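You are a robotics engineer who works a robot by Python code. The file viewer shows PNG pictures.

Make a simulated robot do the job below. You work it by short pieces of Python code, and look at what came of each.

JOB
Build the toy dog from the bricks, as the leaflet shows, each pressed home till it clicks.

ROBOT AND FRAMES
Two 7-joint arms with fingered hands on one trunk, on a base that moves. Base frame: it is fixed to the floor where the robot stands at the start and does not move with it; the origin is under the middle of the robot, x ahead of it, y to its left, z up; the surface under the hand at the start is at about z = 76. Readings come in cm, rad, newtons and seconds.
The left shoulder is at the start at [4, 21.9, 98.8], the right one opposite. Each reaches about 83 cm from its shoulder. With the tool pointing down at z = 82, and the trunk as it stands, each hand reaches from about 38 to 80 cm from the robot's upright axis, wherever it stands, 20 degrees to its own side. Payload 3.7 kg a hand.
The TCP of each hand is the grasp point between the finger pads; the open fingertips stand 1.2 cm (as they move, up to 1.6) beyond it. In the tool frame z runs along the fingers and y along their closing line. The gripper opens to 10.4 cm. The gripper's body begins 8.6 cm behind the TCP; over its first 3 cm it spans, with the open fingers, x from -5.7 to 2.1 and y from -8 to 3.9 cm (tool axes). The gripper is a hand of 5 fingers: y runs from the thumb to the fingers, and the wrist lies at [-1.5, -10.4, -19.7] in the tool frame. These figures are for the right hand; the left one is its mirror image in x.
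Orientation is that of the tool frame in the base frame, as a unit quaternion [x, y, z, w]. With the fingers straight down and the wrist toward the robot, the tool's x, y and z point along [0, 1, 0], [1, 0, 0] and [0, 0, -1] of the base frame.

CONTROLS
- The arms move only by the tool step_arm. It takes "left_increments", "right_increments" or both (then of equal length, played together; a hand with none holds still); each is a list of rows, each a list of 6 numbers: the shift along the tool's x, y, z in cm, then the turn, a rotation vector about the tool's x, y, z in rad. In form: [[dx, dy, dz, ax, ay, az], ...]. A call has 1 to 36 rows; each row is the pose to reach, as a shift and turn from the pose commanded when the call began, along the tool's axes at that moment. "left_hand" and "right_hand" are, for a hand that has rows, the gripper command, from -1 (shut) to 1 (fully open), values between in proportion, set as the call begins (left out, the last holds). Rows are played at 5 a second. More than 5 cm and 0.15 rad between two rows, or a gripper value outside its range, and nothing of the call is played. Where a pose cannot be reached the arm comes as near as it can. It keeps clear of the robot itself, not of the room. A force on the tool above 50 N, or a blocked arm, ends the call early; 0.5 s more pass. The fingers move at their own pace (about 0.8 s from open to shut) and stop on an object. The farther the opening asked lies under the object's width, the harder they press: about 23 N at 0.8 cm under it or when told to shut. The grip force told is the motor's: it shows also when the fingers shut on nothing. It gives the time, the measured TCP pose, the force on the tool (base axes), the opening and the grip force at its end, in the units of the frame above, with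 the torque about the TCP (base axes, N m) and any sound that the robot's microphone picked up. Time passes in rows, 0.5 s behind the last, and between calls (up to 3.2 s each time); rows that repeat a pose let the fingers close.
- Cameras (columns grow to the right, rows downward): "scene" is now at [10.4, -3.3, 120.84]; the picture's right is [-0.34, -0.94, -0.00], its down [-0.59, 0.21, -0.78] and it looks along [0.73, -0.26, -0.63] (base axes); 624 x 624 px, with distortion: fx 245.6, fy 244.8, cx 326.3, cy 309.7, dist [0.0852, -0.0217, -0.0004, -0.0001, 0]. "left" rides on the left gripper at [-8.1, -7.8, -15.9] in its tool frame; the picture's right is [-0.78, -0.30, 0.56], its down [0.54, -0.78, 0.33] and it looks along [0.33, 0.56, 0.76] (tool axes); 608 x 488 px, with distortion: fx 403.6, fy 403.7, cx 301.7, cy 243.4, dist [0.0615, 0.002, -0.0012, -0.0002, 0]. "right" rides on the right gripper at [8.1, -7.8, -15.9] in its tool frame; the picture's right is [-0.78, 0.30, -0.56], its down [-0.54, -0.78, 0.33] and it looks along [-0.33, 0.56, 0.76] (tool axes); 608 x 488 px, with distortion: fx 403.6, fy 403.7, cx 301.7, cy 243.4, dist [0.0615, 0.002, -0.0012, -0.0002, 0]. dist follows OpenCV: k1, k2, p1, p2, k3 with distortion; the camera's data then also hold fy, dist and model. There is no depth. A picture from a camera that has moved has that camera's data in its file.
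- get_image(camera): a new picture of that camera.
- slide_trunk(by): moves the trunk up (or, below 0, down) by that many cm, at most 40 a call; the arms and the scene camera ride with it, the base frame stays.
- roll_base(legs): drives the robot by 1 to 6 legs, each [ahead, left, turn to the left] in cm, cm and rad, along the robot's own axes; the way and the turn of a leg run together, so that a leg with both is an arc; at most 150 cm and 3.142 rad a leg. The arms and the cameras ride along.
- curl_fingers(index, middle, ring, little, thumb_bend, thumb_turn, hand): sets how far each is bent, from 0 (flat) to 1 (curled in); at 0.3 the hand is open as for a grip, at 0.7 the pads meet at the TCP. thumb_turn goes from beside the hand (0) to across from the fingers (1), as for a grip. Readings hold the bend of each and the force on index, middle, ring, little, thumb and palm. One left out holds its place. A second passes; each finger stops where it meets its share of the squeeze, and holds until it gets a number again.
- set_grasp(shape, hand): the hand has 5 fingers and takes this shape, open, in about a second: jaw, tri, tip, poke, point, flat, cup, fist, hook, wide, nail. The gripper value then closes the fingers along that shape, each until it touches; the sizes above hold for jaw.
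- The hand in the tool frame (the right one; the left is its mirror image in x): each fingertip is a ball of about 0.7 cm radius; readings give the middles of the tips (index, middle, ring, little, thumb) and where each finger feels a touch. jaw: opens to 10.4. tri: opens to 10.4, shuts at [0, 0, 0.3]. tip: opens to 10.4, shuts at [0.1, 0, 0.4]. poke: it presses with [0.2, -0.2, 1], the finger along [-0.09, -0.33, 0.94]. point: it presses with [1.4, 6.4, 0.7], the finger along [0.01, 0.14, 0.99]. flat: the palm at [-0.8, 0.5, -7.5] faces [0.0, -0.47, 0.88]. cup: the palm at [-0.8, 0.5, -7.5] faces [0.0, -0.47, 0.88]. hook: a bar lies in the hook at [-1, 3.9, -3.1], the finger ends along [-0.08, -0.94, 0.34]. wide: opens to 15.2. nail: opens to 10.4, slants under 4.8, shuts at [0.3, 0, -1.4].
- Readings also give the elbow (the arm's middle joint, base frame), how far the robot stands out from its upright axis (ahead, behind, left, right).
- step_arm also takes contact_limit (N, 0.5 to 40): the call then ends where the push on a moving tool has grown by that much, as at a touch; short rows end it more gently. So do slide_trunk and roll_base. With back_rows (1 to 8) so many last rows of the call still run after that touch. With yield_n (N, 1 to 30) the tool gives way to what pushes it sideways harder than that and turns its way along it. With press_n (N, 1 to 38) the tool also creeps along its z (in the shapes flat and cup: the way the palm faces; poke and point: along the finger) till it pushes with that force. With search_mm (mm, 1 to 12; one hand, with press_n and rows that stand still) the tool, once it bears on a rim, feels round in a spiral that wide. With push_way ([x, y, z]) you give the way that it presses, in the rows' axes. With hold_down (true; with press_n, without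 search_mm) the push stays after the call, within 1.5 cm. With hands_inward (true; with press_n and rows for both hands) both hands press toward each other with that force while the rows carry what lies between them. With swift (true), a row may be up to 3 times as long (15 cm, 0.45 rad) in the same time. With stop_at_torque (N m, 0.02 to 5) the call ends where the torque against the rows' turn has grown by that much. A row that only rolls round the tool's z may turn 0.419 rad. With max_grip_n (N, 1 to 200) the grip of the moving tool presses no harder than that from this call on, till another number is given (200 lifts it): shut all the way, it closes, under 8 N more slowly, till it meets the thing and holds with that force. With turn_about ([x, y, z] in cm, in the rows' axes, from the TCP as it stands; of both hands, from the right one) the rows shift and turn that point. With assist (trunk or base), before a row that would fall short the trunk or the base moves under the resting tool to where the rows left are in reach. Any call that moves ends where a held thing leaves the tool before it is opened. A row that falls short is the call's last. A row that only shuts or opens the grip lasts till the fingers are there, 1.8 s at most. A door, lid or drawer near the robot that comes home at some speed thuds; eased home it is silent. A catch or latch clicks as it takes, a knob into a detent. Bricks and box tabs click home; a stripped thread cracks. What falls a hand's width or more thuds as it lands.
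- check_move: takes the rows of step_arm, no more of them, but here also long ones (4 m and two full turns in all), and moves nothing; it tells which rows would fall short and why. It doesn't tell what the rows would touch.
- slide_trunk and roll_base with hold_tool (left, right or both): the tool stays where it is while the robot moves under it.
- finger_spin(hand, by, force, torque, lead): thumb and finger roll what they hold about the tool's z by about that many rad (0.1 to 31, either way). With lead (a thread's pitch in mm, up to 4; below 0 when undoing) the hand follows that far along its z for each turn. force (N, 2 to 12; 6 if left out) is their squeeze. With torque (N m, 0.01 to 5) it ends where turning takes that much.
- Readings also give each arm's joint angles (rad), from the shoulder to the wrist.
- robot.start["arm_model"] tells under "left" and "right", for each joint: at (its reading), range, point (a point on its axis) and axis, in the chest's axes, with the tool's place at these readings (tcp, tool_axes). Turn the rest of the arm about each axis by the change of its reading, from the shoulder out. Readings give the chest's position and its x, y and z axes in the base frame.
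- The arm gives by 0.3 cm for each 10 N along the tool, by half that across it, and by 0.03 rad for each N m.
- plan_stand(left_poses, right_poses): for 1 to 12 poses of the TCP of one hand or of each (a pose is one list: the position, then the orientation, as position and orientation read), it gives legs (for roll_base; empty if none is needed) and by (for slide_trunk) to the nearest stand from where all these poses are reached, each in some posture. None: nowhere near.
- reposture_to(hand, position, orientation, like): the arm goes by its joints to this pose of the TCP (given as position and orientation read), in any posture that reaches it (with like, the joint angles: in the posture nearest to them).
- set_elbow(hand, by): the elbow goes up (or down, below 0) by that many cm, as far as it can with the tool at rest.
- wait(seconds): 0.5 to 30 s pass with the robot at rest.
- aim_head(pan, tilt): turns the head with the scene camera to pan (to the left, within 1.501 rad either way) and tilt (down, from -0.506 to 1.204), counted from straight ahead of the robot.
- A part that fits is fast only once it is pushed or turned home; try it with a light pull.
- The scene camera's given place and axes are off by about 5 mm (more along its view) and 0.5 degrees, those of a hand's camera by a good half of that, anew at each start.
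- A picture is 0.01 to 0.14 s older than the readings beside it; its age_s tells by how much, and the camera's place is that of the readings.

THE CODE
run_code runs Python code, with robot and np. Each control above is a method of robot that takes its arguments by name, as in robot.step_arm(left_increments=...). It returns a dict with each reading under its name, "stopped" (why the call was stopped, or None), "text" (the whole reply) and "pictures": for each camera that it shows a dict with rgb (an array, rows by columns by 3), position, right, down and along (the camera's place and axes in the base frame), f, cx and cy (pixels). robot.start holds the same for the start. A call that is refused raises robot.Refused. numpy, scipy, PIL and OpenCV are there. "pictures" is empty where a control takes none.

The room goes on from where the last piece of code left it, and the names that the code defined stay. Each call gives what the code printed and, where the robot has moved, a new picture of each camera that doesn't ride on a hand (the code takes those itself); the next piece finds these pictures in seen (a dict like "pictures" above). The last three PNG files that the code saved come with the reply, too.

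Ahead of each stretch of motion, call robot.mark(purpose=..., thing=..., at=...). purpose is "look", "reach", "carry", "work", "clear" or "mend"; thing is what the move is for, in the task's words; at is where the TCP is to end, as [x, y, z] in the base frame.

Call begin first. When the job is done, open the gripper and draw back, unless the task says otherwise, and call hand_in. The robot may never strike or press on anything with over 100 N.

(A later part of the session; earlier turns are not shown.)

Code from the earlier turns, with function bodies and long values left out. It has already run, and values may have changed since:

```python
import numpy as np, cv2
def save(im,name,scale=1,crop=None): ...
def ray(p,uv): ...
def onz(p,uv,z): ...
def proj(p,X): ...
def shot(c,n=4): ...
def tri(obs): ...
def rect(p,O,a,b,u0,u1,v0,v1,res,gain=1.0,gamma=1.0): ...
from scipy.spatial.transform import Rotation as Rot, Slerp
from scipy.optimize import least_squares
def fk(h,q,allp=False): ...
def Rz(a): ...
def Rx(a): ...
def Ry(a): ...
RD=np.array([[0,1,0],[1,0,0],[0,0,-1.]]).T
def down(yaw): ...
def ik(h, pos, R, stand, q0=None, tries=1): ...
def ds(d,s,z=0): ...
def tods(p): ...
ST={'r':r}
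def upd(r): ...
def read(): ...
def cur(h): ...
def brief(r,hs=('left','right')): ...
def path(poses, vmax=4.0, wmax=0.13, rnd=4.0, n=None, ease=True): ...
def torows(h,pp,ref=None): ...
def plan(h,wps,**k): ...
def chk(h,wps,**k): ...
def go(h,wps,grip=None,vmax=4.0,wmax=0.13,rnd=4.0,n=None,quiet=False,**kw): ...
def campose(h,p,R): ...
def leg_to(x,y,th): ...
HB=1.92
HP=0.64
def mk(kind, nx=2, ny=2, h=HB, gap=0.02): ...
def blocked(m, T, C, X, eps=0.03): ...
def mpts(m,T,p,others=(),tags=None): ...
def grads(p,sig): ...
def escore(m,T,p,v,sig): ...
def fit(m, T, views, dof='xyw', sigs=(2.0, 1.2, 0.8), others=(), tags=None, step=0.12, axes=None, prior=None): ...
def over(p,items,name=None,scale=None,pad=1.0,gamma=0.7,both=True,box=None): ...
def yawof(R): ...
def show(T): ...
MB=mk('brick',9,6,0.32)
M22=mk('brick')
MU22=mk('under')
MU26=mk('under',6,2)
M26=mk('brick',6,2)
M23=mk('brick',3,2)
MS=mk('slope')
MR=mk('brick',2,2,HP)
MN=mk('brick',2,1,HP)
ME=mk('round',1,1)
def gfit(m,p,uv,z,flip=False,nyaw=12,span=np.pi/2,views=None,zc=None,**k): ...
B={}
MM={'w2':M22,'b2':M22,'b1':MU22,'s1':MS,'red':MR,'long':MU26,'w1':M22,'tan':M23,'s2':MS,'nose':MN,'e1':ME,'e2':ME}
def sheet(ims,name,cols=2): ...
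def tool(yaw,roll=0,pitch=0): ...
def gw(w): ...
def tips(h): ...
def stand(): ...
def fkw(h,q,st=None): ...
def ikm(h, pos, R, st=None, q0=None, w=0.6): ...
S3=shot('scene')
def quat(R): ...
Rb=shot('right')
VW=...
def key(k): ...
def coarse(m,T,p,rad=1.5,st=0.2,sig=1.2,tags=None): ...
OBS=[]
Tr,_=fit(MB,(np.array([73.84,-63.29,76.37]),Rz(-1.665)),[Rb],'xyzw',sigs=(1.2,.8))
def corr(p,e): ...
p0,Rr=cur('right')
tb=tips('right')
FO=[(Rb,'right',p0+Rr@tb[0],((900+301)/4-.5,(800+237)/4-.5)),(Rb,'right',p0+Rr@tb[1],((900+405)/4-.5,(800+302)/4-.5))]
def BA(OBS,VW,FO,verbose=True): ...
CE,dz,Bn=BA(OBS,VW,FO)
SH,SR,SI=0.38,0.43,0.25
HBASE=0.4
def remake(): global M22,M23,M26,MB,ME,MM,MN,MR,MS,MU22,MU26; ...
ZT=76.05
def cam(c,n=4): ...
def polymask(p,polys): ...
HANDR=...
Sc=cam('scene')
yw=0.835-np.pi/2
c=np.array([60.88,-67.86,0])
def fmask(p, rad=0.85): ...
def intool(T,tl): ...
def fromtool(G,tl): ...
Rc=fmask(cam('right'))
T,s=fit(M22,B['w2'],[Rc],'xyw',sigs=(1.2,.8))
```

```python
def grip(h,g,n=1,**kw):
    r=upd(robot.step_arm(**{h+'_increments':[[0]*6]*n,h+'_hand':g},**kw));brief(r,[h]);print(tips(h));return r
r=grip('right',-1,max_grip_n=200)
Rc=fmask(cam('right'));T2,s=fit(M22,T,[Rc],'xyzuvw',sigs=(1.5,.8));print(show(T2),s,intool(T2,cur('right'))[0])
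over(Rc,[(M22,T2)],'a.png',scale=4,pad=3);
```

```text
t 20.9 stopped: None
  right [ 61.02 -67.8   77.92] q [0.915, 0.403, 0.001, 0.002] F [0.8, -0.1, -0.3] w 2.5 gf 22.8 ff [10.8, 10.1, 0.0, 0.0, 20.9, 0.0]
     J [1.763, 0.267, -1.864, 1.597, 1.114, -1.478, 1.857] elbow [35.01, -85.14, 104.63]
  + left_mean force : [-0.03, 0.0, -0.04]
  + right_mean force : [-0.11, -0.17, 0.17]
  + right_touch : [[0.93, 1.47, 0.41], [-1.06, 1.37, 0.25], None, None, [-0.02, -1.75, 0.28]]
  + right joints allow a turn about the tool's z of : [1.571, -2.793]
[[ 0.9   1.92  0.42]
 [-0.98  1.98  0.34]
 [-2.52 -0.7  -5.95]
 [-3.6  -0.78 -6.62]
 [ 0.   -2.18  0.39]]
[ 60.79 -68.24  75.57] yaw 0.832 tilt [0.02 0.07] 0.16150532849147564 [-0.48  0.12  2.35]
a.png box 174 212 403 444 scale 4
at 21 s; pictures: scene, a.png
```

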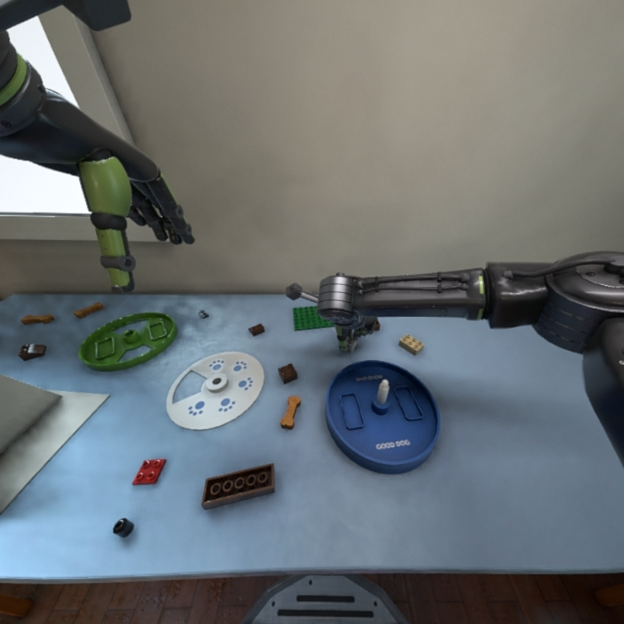

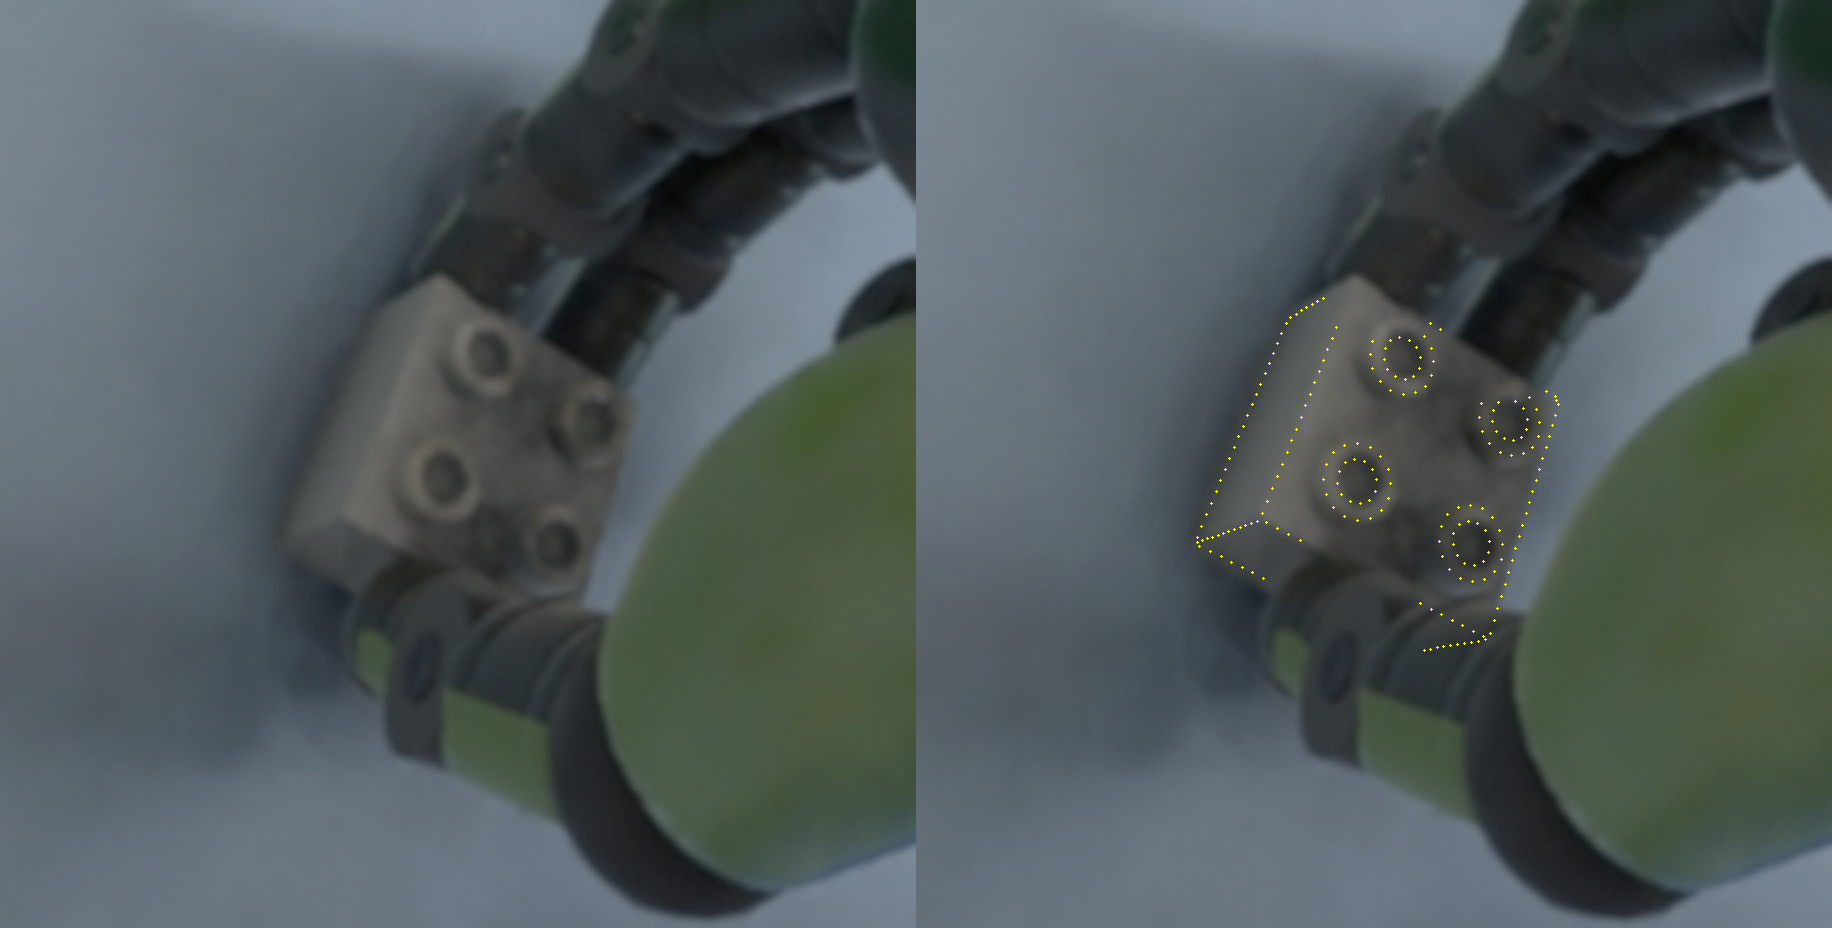

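```python
T2,s=fit(M22,T,[Rc],'xyw',sigs=(1.5,.8));G=intool(T2,cur('right'));print(show(T2),s,G[0],G[1])
def slot(x,y,z,yaw=0): 
    T=B['plate'];return T[0]+T[1]@[x,y,HBASE+z],T[1]@Rz(yaw)
def toolfor(T,G,dz=0):
    R=T[1]@G[1].T;return T[0]-R@G[0]+[0,0,dz],R
def bestsym(T,G,Rref,n=4):
    c=[(T[0],T[1]@Rz(2*np.pi*k/n)) for k in range(n)]
    return min(c,key=lambda t:Rot.from_matrix(toolfor(t,G)[1]@Rref.T).magnitude())
TG=bestsym(slot(-4.0,0,0),G,down(-0.1));ph,Rh=toolfor(TG,G,1.1);print(ph,yawof(Rh@RD.T))
robot.mark(purpose='carry',thing='white brick',at=list(map(float,toolfor(TG,G)[0])))
p0,R0_=cur('right')
wp=[(p0+[0,0,4.5],R0_),(ph+[0,0,3.2],Rh),(ph,Rh)]
c=chk('right',wp,vmax=3,rnd=2.5)
if 'every row' in c['text']:
    r=go('right',wp,vmax=3,rnd=2.5);print(tips('right'))
    Rc=fmask(cam('right'));Lc=cam('left')
    Th=fromtool(G,cur('right'))
    over(Rc,[(M22,Th),(MB,B['plate'])],'a.png',scale=3,pad=.1)
    over(Lc,[(M22,Th),(MB,B['plate'])],'b.png',scale=4,pad=.3);
```

```text
[ 60.85 -67.76  76.05] yaw 0.826 tilt [0. 0.] 0.15874680227810717 [-0.09 -0.16  1.87] [[ 1.  0.  0.]
 [ 0. -1.  0.]
 [ 0. -0. -1.]]
[ 74.55 -59.54  79.45] -0.09979522569868358
10 rows: every row is in reach
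right fingertips at the last pose, as now bent (base frame): [[76.4, -58.8, 79.0], [76.2, -60.7, 79.0], [73.5, -62.0, 85.4], [73.3, -63.1, 86.0], [72.2, -59.3, 79.1]]
t 23.3 stopped: None
  right [ 74.43 -59.52  79.5 ] q [0.742, 0.671, 0.002, 0.0] F [0.4, 0.3, -0.4] w 2.43 gf 23.2 ff [10.5, 10.2, 0.1, 0.0, 20.8, 0.1]
     J [1.616, -0.049, -1.667, 0.852, 1.197, -1.056, 0.859] elbow [38.58, -75.39, 100.3]
  + right_touch : [[0.93, 1.41, 0.4], [-0.88, 1.38, 0.36], None, None, [-0.05, -1.74, 0.34]]
  + right joints allow a turn about the tool's z of : [0.698, -0.873]
[[ 0.9   1.92  0.42]
 [-0.89  1.83  0.51]
 [-2.57 -0.59 -6.58]
 [-3.69 -0.53 -7.1 ]
 [ 0.   -2.18  0.39]]
a.png box 155 224 434 488 scale 3
b.png box 394 46 558 185 scale 4
at 23 s; pictures: scene, a.png, b.png
```

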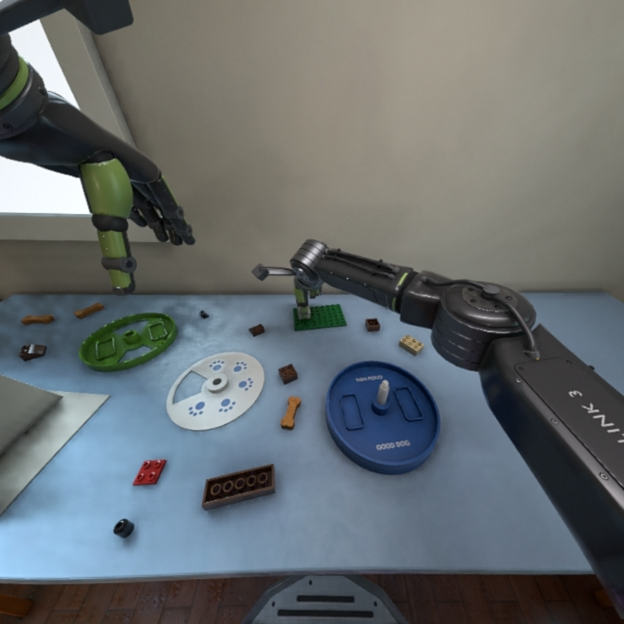

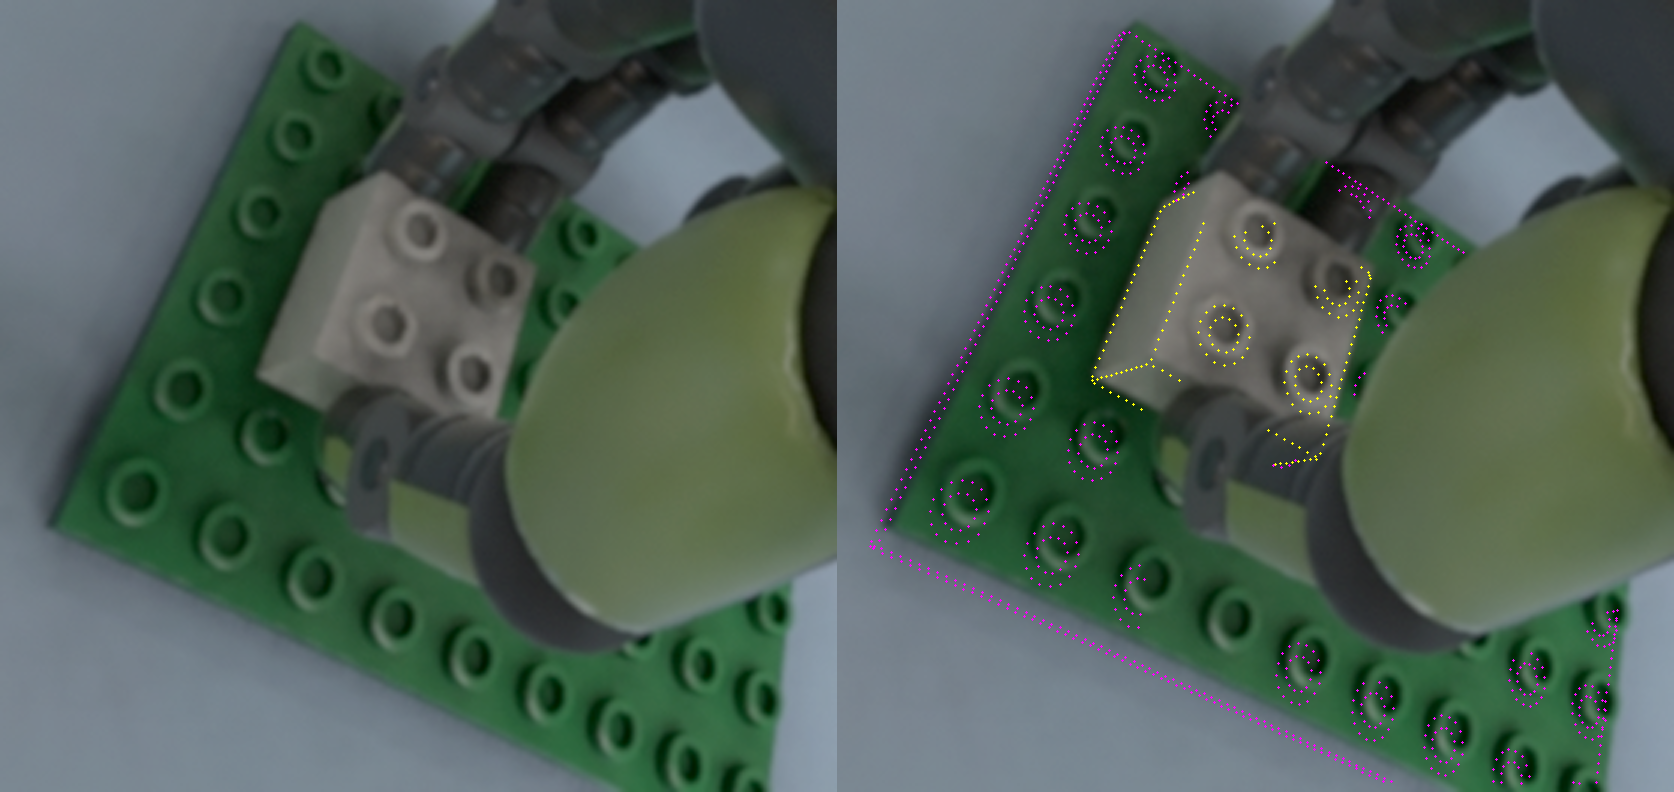

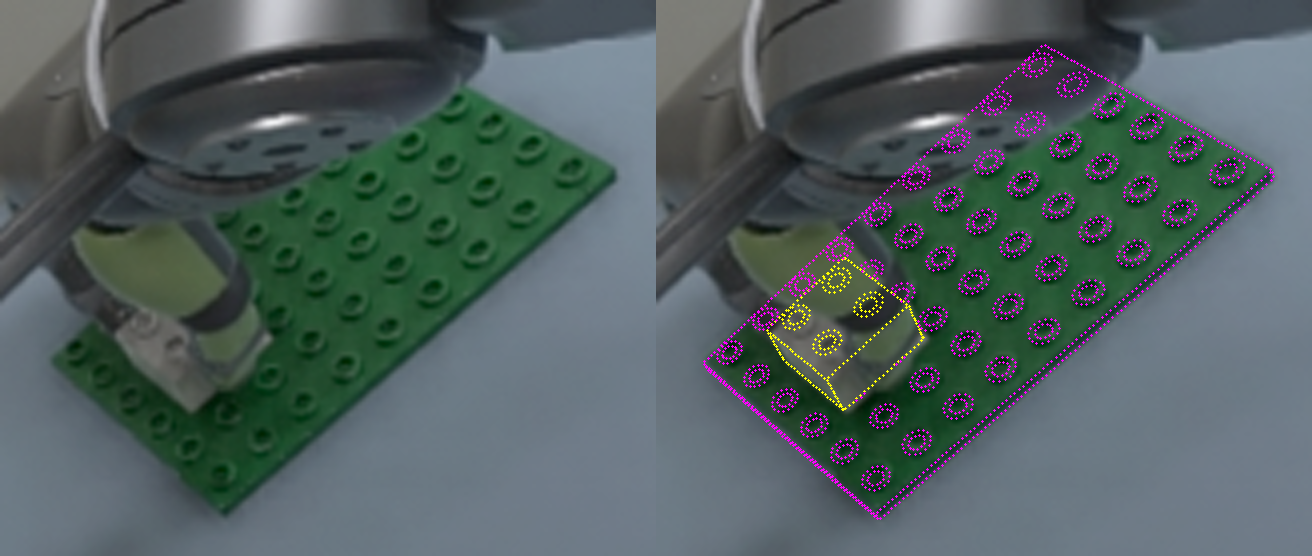

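```python
def handfit(m,G,p,dof='xyw',**k):
    tl=p['tool'];T,s=fit(m,fromtool(G,tl),[p],dof,sigs=(1.5,.8),axes=tl[1],**k);return intool(T,tl),T,s
G2,Th,s=handfit(M22,G,Rc);print('in hand',G2[0],yawof(G2[1]),s)
for dof in('xyw','xyzw','xyzuvw'):
    T=coarse(MB,B['plate'],Rc,rad=.4,st=.1);T,s=fit(MB,T,[Rc],dof,sigs=(1.2,.8),others=[(M22,Th)]);print(dof,show(T),round(s,4))
    if dof=='xyzw': Tp=T
over(Rc,[(M22,Th),(MB,Tp)],'a.png',scale=3,pad=.1);
```

```text
in hand [-0.05 -0.04  1.87] -0.003900991407161473 0.22178786287412663
xyw [ 74.27 -63.7   76.08] yaw -1.670 tilt [0. 0.] 0.2029
xyzw [ 74.2  -63.58  76.35] yaw -1.672 tilt [0. 0.] 0.217
xyzuvw [ 74.21 -63.61  76.3 ] yaw -1.673 tilt [0.   0.01] 0.2175
a.png box 159 219 437 488 scale 3
at 23 s; pictures: a.png
```

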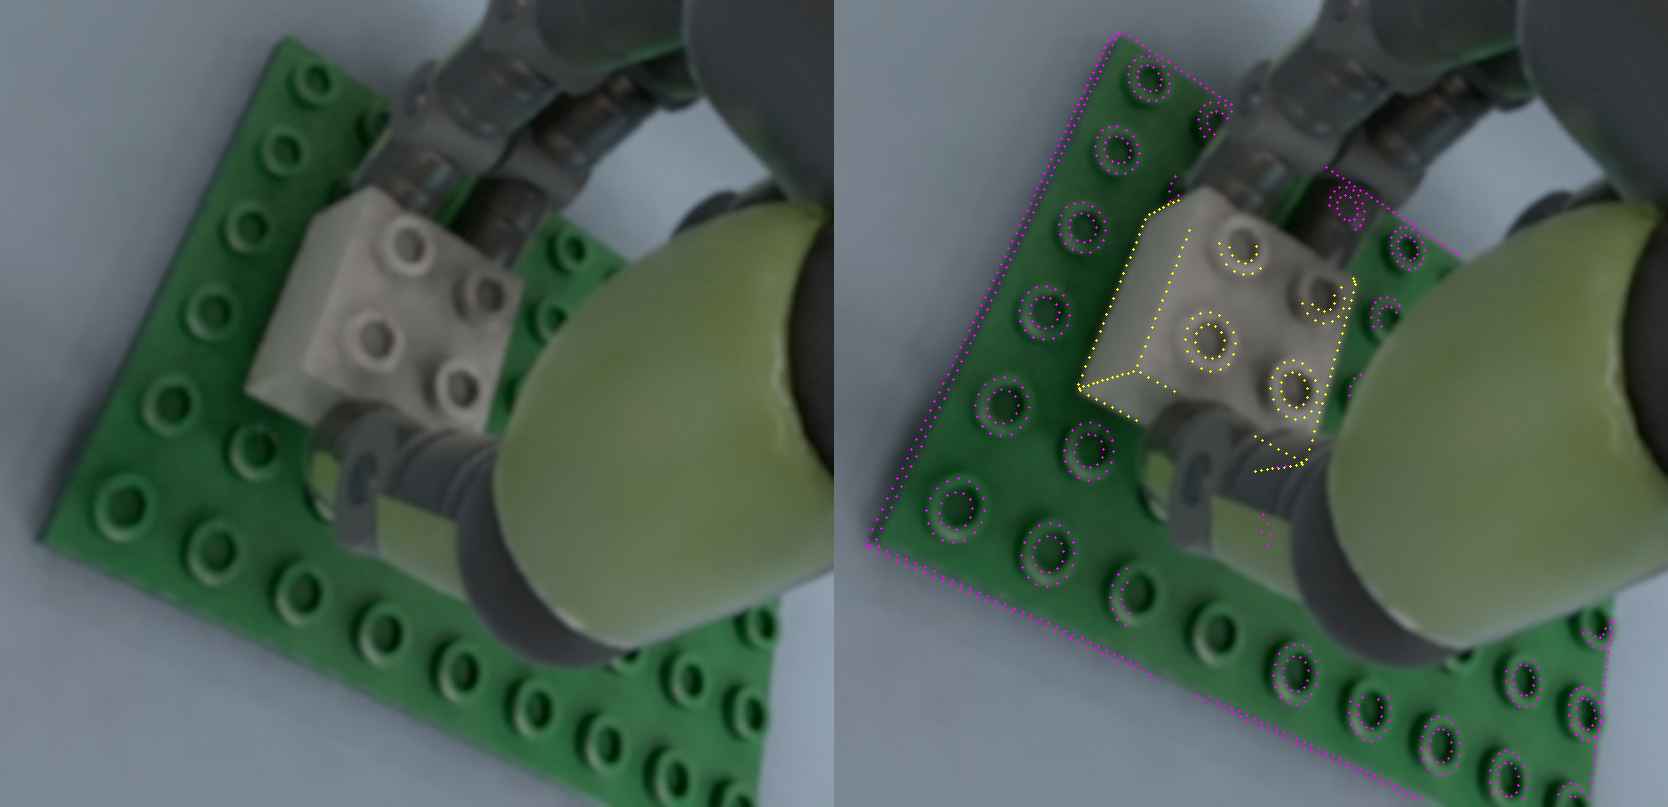

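```python
B['plate']=(np.array([74.23,-63.63,76.2]),Rz(-1.671));G=(np.array([-0.06,-0.08,1.87]),G2[1])
TG=bestsym(slot(-4.0,0,0),G,cur('right')[1]);ph,Rh=toolfor(TG,G,0.5);print(ph,cur('right')[0])
robot.mark(purpose='work',thing='white brick',at=list(map(float,toolfor(TG,G)[0])))
r=go('right',[(ph,Rh)],n=2)
def press(h,n=25,s=3,rows=3,**kw):
    a={h+'_increments':[[0]*6]*rows,'press_n':n}
    if s:a['search_mm']=s
    r=upd(robot.step_arm(**a,**kw));brief(r,[h]);return r
r=press('right');print(r['text'])
Rc=fmask(cam('right'));G3,Th,s=handfit(M22,G,Rc);print(G3[0])
over(Rc,[(M22,TG),(MB,B['plate'])],'a.png',scale=3,pad=.1);
```

```text
[ 74.71 -59.6   78.97] [ 74.43 -59.52  79.5 ]
t 24.2 stopped: None
  right [ 74.8  -59.59  78.85] q [0.742, 0.671, 0.002, -0.001] F [1.1, 0.0, 0.3] w 2.43 gf 23.2 ff [10.7, 10.2, 0.0, 0.0, 20.7, 0.0]
     J [1.604, -0.058, -1.669, 0.829, 1.194, -1.044, 0.848] elbow [38.74, -75.24, 100.08]
  + right_touch : [[0.95, 1.38, 0.37], [-0.85, 1.43, 0.44], None, None, [0.05, -1.66, 0.27]]
  + right joints allow a turn about the tool's z of : [0.524, -0.873]
t 41.1 stopped: None
  right [ 74.83 -59.56  78.34] q [0.743, 0.67, 0.002, 0.003] F [-2.3, -0.8, 7.0] w 2.36 gf 22.9 ff [11.3, 11.0, 0.0, 0.0, 23.8, 0.0]
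     J [1.574, -0.068, -1.623, 0.81, 1.143, -1.056, 0.836] elbow [38.76, -74.88, 99.29]
  + left_mean force : [-0.07, 0.02, -0.01]
  + right_mean force : [-0.1, -0.19, 5.33]
  + right_touch : [[0.74, 1.22, 0.31], [-0.9, 1.37, 0.25], None, None, [-0.07, -1.85, 0.27]]
  + right joints allow a turn about the tool's z of : [0.524, -0.873]
  + the right tool went since the first touch : [0.08, 0.06, -0.22]
time: 41.1
left_position: [51.1, -40.09, 107.94]
left_orientation: [0.798, 0.603, 0.0, 0.002]
left_wrist_force: [1.1, -0.3, 0.3]
left_mean force: [-0.07, 0.02, -0.01]
left_torque: [0.0, 0.05, -0.01]
left_gripper_width: 10.39
left_gripper_force: 0.1
left_shape: jaw
left_bend: [0.3, 0.3, 0.3, 0.3, 0.3, 0.97]
left_finger forces: [0.0, 0.0, 0.0, 0.0, 0.0, 0.1]
left_fingertips: [[-0.55, 5.8, 0.38], [1.11, 5.99, 0.33], [2.81, 6.02, 0.03], [4.3, 5.67, -1.85], [0.1, -5.86, 0.19]]
left_joint angles: [2.25, 0.878, -1.314, 1.976, -1.44, 1.82, -2.025]
left_elbow: [41.35, -10.39, 113.11]
right_position: [74.83, -59.56, 78.34]
right_orientation: [0.743, 0.67, 0.002, 0.003]
right_wrist_force: [-2.3, -0.8, 7.0]
right_mean force: [-0.1, -0.19, 5.33]
right_torque: [-0.01, 0.01, -0.01]
right_gripper_width: 2.36
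right_gripper_force: 22.9
right_shape: tri
right_bend: [0.62, 0.62, 1.0, 1.0, 0.58, 1.0]
right_finger forces: [11.3, 11.0, 0.0, 0.0, 23.8, 0.0]
right_fingertips: [[0.85, 1.78, 0.4], [-0.86, 1.8, 0.33], [-2.59, -0.39, -6.48], [-3.69, -0.53, -7.1], [-0.14, -2.3, 0.26]]
right_touch: [[0.74, 1.22, 0.31], [-0.9, 1.37, 0.25], -, -, [-0.07, -1.85, 0.27]]
right_joint angles: [1.574, -0.068, -1.623, 0.81, 1.143, -1.056, 0.836]
right_elbow: [38.76, -74.88, 99.29]
right joints allow a turn about the tool's z of: [0.524, -0.873]
the right tool went since the first touch: [0.08, 0.06, -0.22]
trunk travel left (down, up): [-22.6, 24.5]
robot x, y, heading: [9.71, -47.91, -0.276]
stands out: [71.9, 42.7, 52.2, 27.5]
chest position: [9.56, -47.85, 99.07]
chest axes: [[0.9618, -0.2737, -0.0005], [0.2737, 0.9618, -0.0013], [0.0009, 0.0011, 1.0]]
head pan, tilt: [0.0, 0.651]
[-0.24 -0.2   1.87]
a.png box 165 216 448 488 scale 3
at 41 s; pictures: scene, a.png
```

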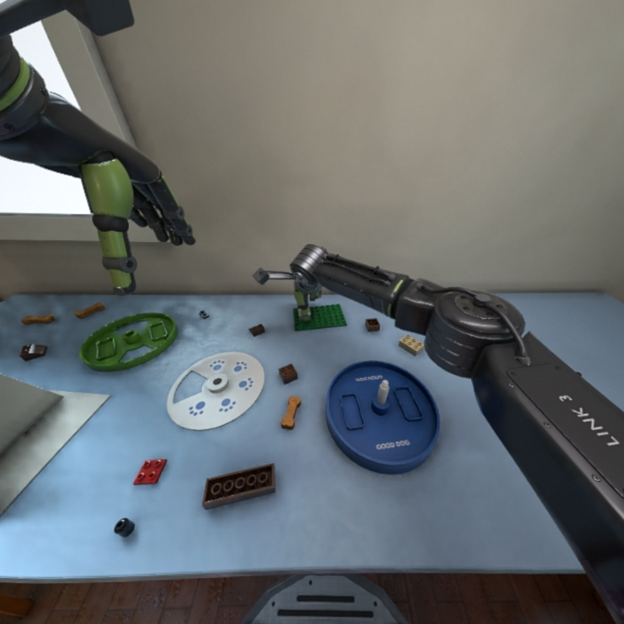

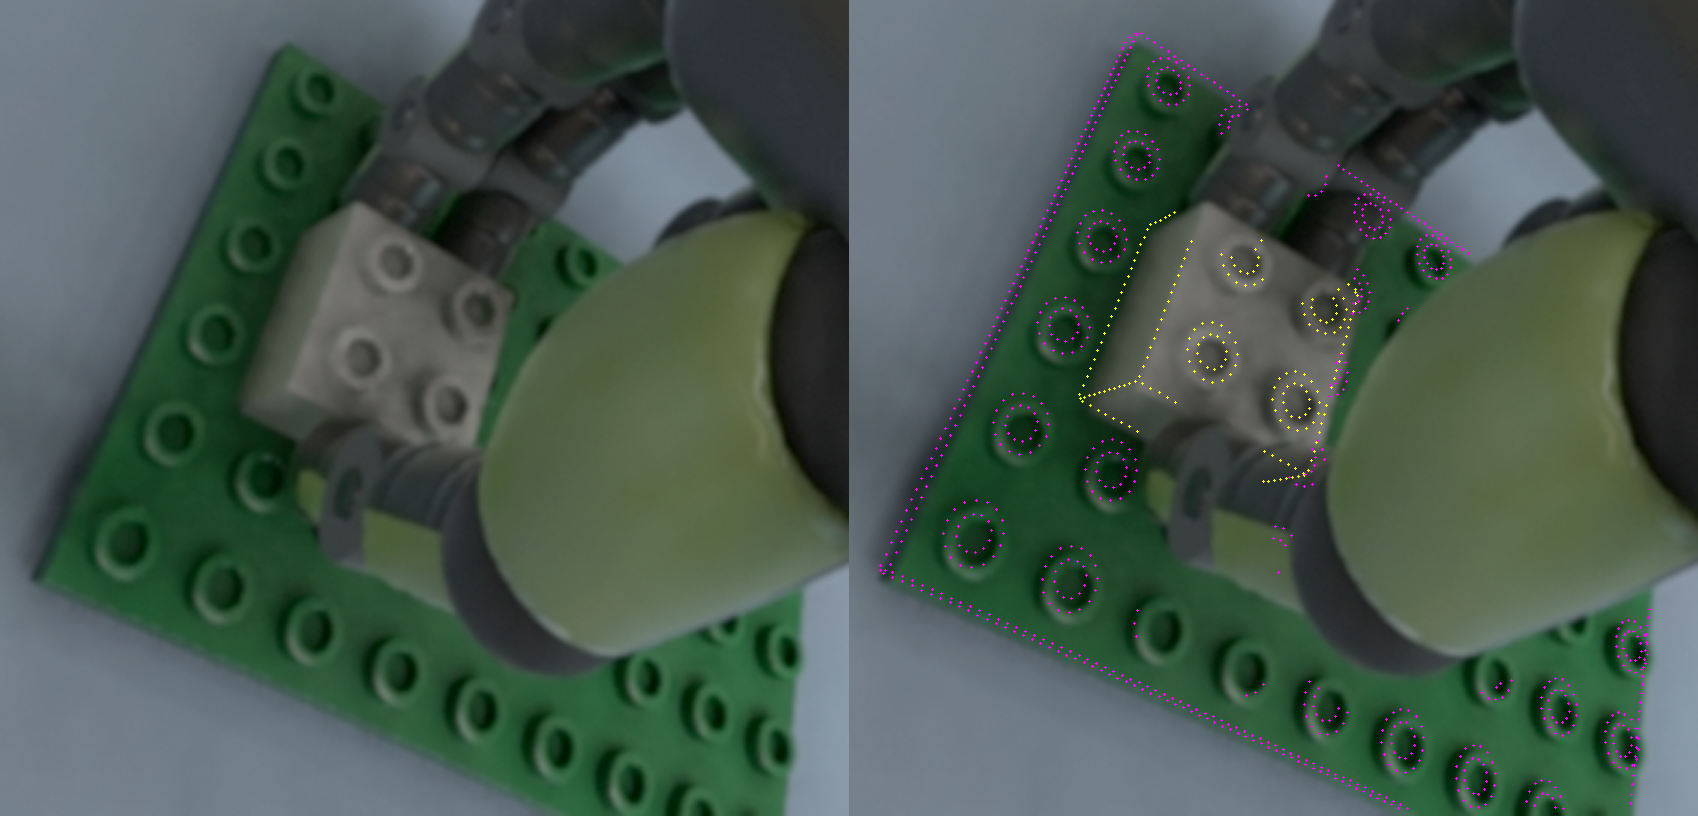

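```python
Lc=cam('left',8);Rc=fmask(cam('right',8))
def rel(T,Tp): return Tp[1].T@(T[0]-Tp[0])-[0,0,HBASE],Tp[1].T@T[1]
Tp,s=fit(MB,B['plate'],[Rc],'xyzw',sigs=(1.2,.8),others=[(M22,Th)]);print('plate',show(Tp))
for dz in(-.2,0,.2,.4):
    T0=bestsym((Tp[0]+Tp[1]@[-4,0,HBASE+dz],Tp[1]),G,cur('right')[1])
    T,s=fit(M22,T0,[Rc],'xyuvw',sigs=(1.2,.8));print(dz,show(rel(T,Tp)),round(s,4),'tool',intool(T,cur('right'))[0])
    if dz==0.2:Tb=T
over(Rc,[(M22,Tb),(MB,Tp)],'a.png',scale=6,box=(215,255,365,400),gamma=.6)
Tl,s=fit(MB,B['plate'],[Lc],'xyw',sigs=(1.2,.8),others=[(M22,Th)]);print(show(Tl))
over(Lc,[(M22,(Tl[0]+Tl[1]@[-4,0,HBASE],Tl[1])),(MB,Tl)],'b.png',scale=11,box=(400,110,480,185),gamma=.6);
```

```text
plate [ 74.11 -63.67  76.21] yaw -1.665 tilt [0. 0.]
-0.2 [-3.8   0.22 -0.2 ] yaw -3.135 tilt [-0.05 -0.03] 0.1973 tool [-0.36 -0.13  1.93]
0 [-3.91  0.1   0.  ] yaw -3.139 tilt [-0.05 -0.01] 0.2005 tool [-0.25 -0.25  1.73]
0.2 [-4.    0.02  0.2 ] yaw 3.140 tilt [-0.05 -0.01] 0.2005 tool [-0.16 -0.33  1.53]
0.4 [-4.09 -0.09  0.4 ] yaw 3.135 tilt [-0.06 -0.  ] 0.1958 tool [-0.08 -0.43  1.33]
a.png box 215 255 365 400 scale 6
[ 73.95 -63.71  76.2 ] yaw -1.669 tilt [0. 0.]
b.png box 400 110 480 185 scale 11
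at 41 s; pictures: a.png, b.png
```

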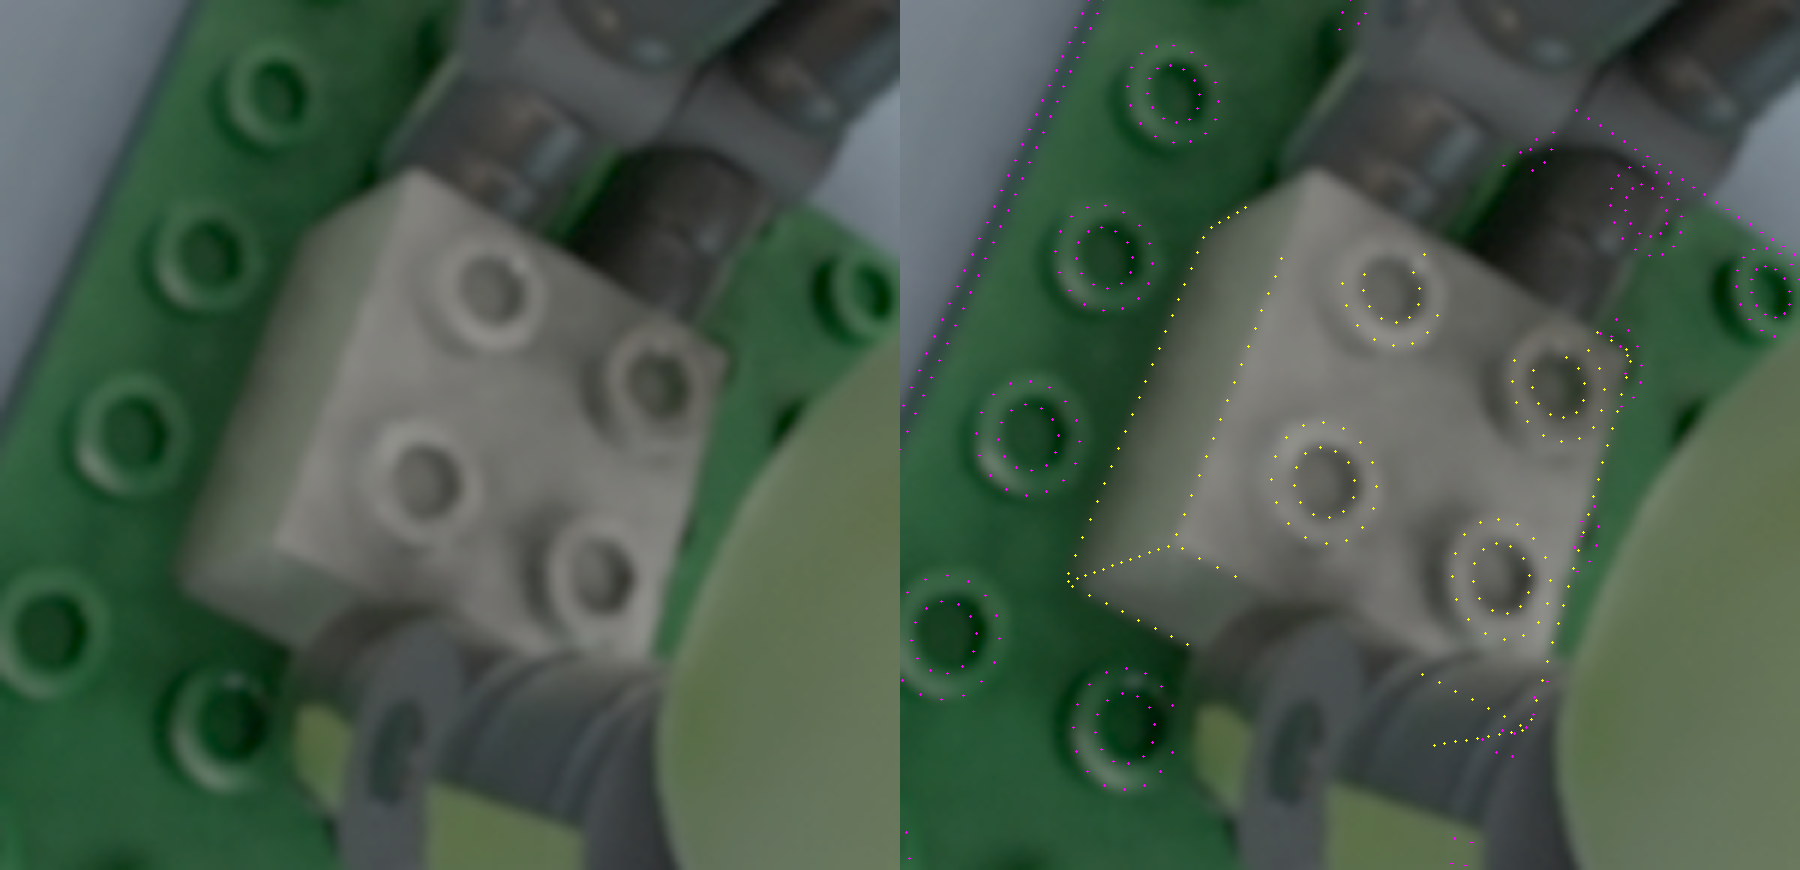

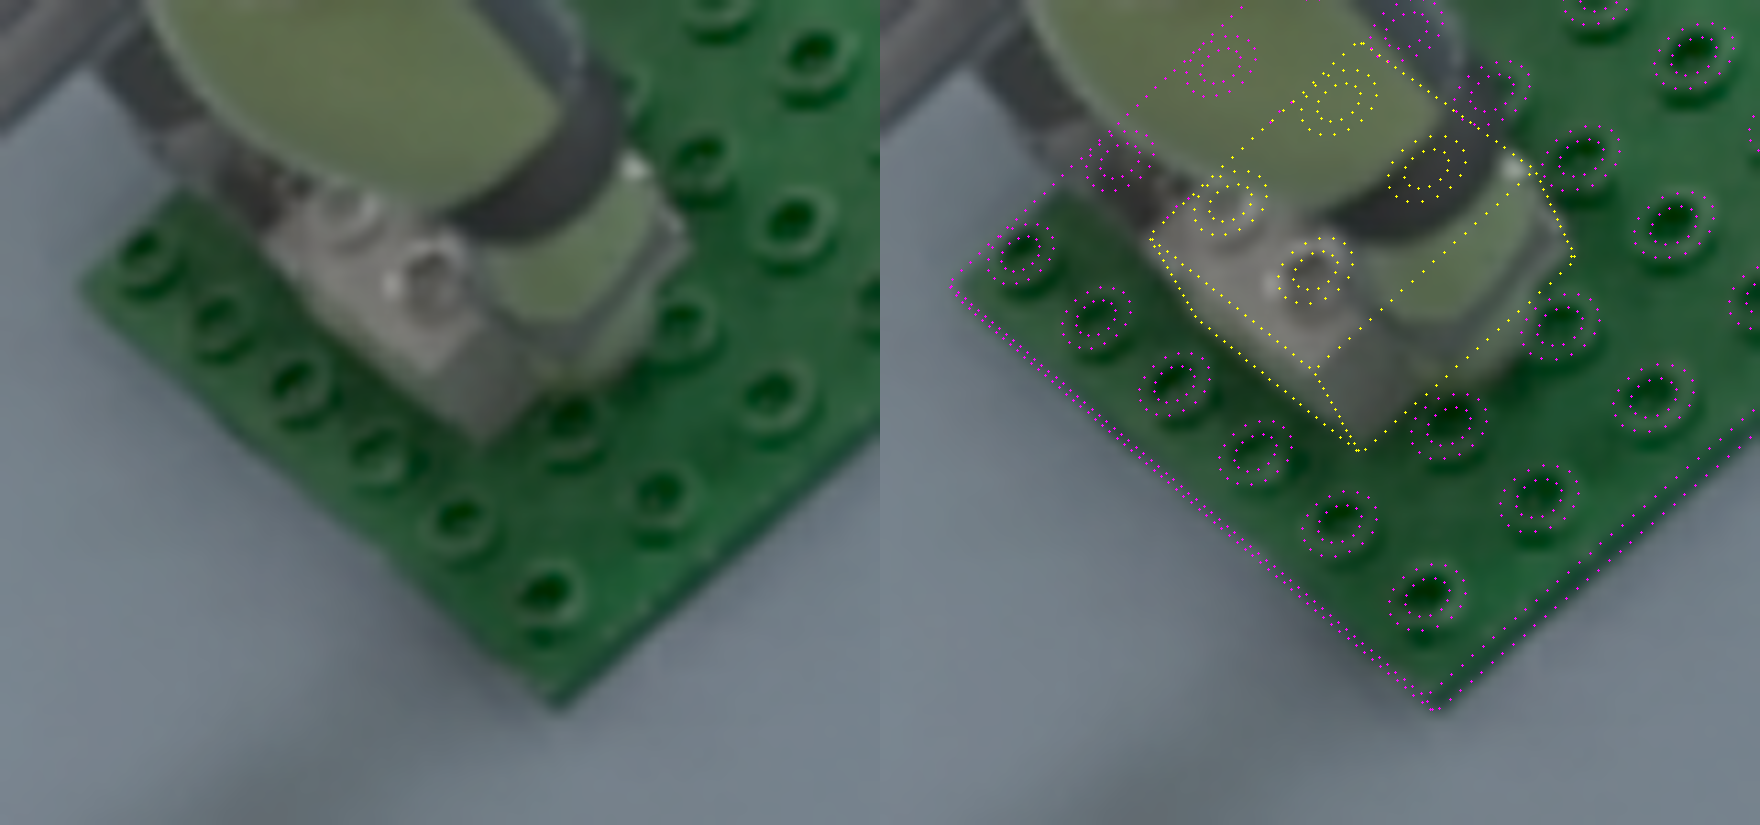

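```python
r=press('right',25,0,rows=6);print([l for l in r['text'].split('\n') if 'ound' in l or 'click' in l]);print(tips('right'))
Rc=fmask(cam('right',8))
Tp,s=fit(MB,Tp,[Rc],'xyzw',sigs=(1.2,.8),others=[(M22,Th)]);print('plate',show(Tp))
for dz in(0,.2):
    T0=bestsym((Tp[0]+Tp[1]@[-4,0,HBASE+dz],Tp[1]),G,cur('right')[1])
    T,s=fit(M22,T0,[Rc],'xyuvw',sigs=(1.2,.8));print(dz,show(rel(T,Tp)),round(s,4),'tool',intool(T,cur('right'))[0])
over(Rc,[(M22,(Tp[0]+Tp[1]@[-4,0,HBASE],Tp[1])),(MB,Tp)],'a.png',scale=6,box=(215,255,365,400),gamma=.6);
```

```text
t 42.4 stopped: None
  right [ 74.77 -59.53  78.2 ] q [0.743, 0.669, 0.005, 0.001] F [-1.9, -3.1, 25.9] w 2.4 gf 23.1 ff [12.4, 11.5, 0.0, 0.0, 35.6, 0.0]
     J [1.566, -0.073, -1.618, 0.794, 1.138, -1.049, 0.829] elbow [38.93, -74.72, 99.19]
  + left_mean force : [0.15, 0.04, -0.03]
  + right_mean force : [-2.43, -1.99, 19.5]
  + right_touch : [[0.81, 1.27, 0.29], [-0.93, 1.41, 0.37], None, None, [0.03, -2.08, 0.47]]
  + right joints allow a turn about the tool's z of : [0.524, -0.873]
  + heard : click
['heard: click']
[[ 0.85  1.78  0.4 ]
 [-0.86  1.8   0.33]
 [-2.59 -0.39 -6.48]
 [-3.69 -0.53 -7.1 ]
 [-0.14 -2.3   0.26]]
plate [ 74.2  -63.66  76.28] yaw -1.666 tilt [0. 0.]
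0 [-3.95  0.07  0.  ] yaw -3.135 tilt [-0.01 -0.01] 0.2006 tool [-0.23 -0.12  1.52]
0.2 [-4.06 -0.04  0.2 ] yaw -3.139 tilt [-0.01  0.  ] 0.1972 tool [-0.12 -0.22  1.32]
a.png box 215 255 365 400 scale 6
at 42 s; pictures: scene, a.png
```

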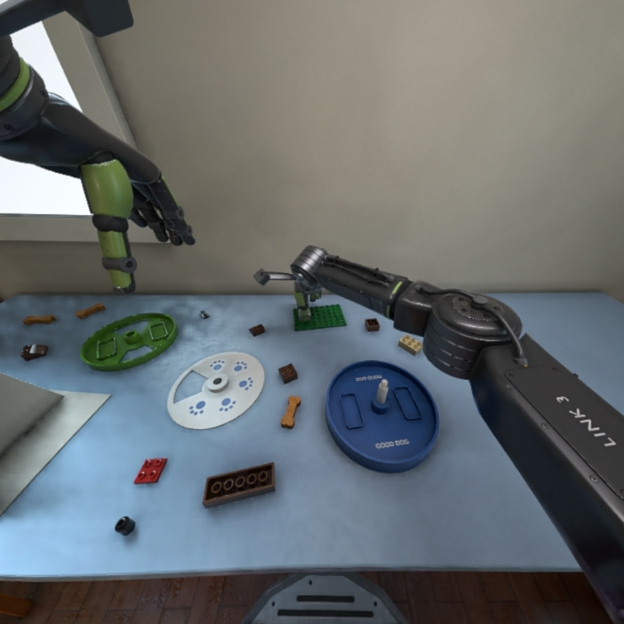

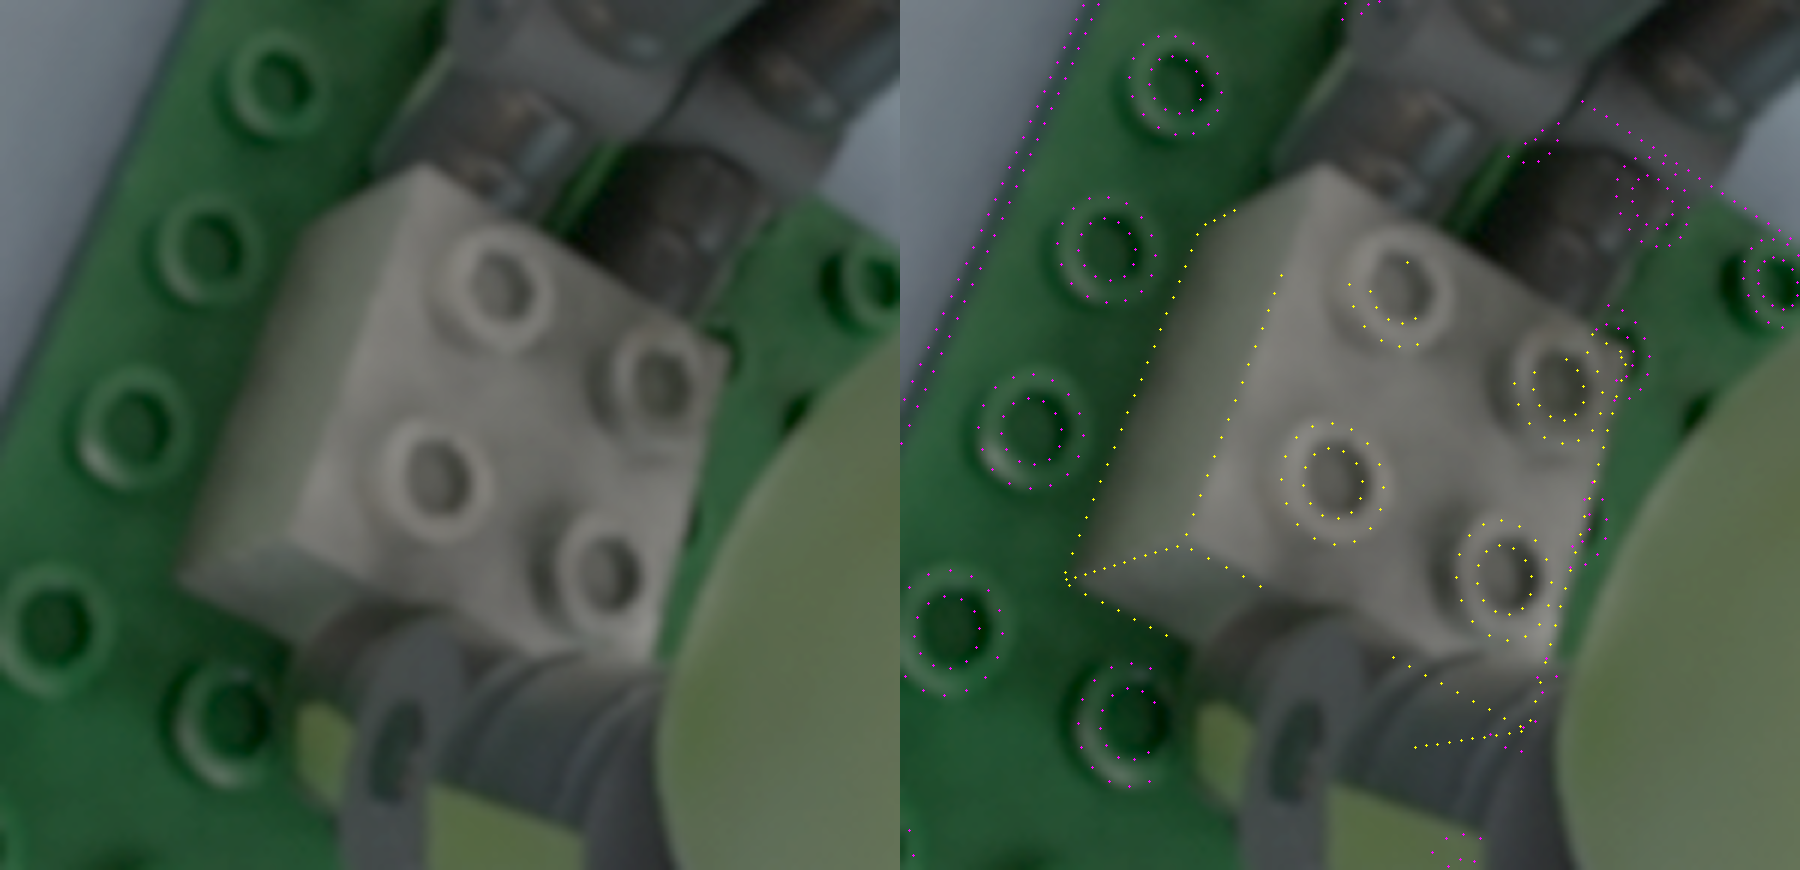

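```python
r=robot.get_image(camera='scene');print(r.keys());print(r['text'][:1500])
ZT=76.25;B['plate']=(np.array([74.2,-63.65,ZT]),Rz(-1.668))
for k in['w1','b2','s1','red','tan','e1','nose','s2']: B[k]=(np.r_[B[k][0][:2],ZT],B[k][1])
for k in['b1','long']: B[k]=(np.r_[B[k][0][:2],ZT+HB+SH],B[k][1])
Sc=cam('scene',8)
T,s=fit(M22,B['w1'],[Sc],'xyw',sigs=(1.2,.8),tags=[0]);print(show(T),tods(T[0]));B['w1']=T
print('wall',tods(onz(Sc,(388,290.5),ZT)[0]),tods(onz(Sc,(340,291.5),ZT)[0]),tods(onz(corr(Rb,CE['right']),(555/2,100/2),ZT)[0]),tods(onz(corr(Rb,CE['right']),(1140/2,445/2),ZT)[0]))
over(Sc,[(M22,T)],'a.png',scale=10,pad=4)
for y in(0.44,0.44-np.pi/2):
    for pitch in(0,0.1):
        e,q=ik('right',T[0]+[0,0,1.8],tool(y,0,pitch),stand(),ST['r']['right_joint angles'],tries=3);print(y,pitch,round(e,2),q)
```

```text
dict_keys(['stopped', 'text', 'taken', 'pictures'])
taken
[ 74.39 -84.58  76.25] yaw 0.566 tilt [0. 0.] [ 93.93 -62.16  76.25]
wall [102.04 -64.83  76.25] [101.5  -48.96  76.25] [ 99.68 -43.16  76.25] [100.57 -90.01  76.25]
a.png box 361 280 408 324 scale 10
0.44 0 0.51 [ 1.53  0.12 -1.36  0.13  1.82 -1.07 -0.83]
0.44 0.1 1.49 [ 1.55  0.1  -1.49  0.13  1.86 -1.1  -0.77]
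-1.1307963267948966 0 0.37 [ 1.55 -0.12 -1.66  0.13  1.06 -1.26  1.21]
-1.1307963267948966 0.1 1.08 [ 1.57 -0.09 -1.64  0.13  1.14 -1.27  1.15]
at 42 s; pictures: a.png
```

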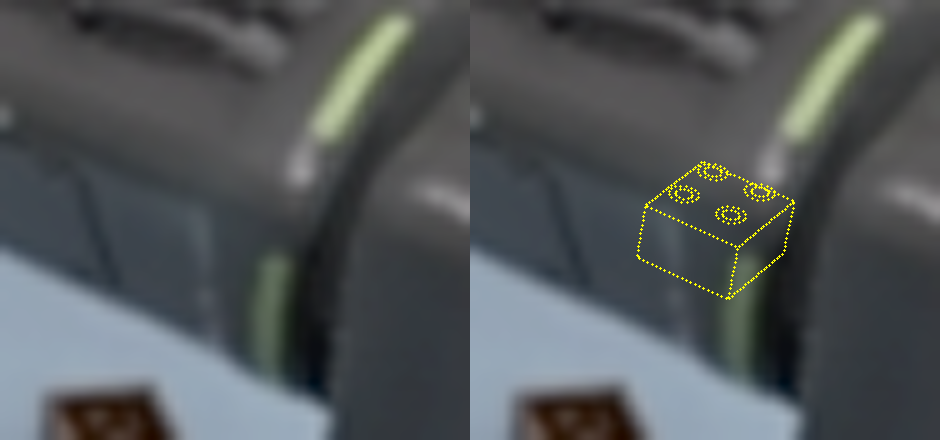

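```python
S3c=corr(S3,CE['scene']);T,s=gfit(M22,S3c,(387,301.5),ZT,nyaw=6,zc=1.0,tags=[0]);B['w1']=T;print(show(T),tods(T[0]))
def leave(h,wps,w=5.2,up=3.5,hold=2,vmax=4.0,wmax=0.13,rnd=2.5,un=0.15,**kw):
    p0,R0=cur(h);a=p0+[0,0,un]
    pp=[(a,R0)]*hold+path([(a,R0),(p0+[0,0,up],R0)]+wps,vmax=vmax,wmax=wmax,rnd=rnd)
    rows=torows(h,pp);c=robot.check_move(**{h+'_increments':rows})
    if 'every row' not in c['text']: print(c['text']);return None
    r=upd(robot.step_arm(**{h+'_increments':rows,h+'_hand':gw(w)},**kw));brief(r,[h]);return r
yw=yawof(T[1])%(np.pi/2)-np.pi/2;print(yw)
robot.mark(purpose='clear',thing='white brick',at=list(map(float,ds(88.5,-61,85))))
r=leave('right',[(ds(88.5,-61,85),down(yw))],w=5.0,up=4.5)
if r:
    robot.mark(purpose='look',thing='table edge',at=list(map(float,ds(88.5,-61,85))))
    r=upd(robot.aim_head(pan=0.0,tilt=0.98))
    Rc=fmask(cam('right'));Sc=cam('scene');save(Rc['rgb'],'a.png',2)
```

```text
[ 74.01 -84.74  76.25] yaw 2.035 tilt [0. 0.] [ 93.6  -62.41  76.25]
-1.106251888686519
t 45.6 stopped: None
  right [ 69.61 -82.08  83.66] q [0.973, 0.233, -0.005, 0.0] F [0.7, 0.5, 0.3] w 5.13 gf 0.1 ff [0.0, 0.0, 0.1, 0.1, 0.0, 0.0]
     J [1.698, 0.215, -1.665, 0.911, 1.066, -1.562, 1.51] elbow [35.9, -83.56, 102.48]
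  + right joints allow a turn about the tool's z of : [0.349, -1.92]
at 47 s; pictures: scene, a.png
```

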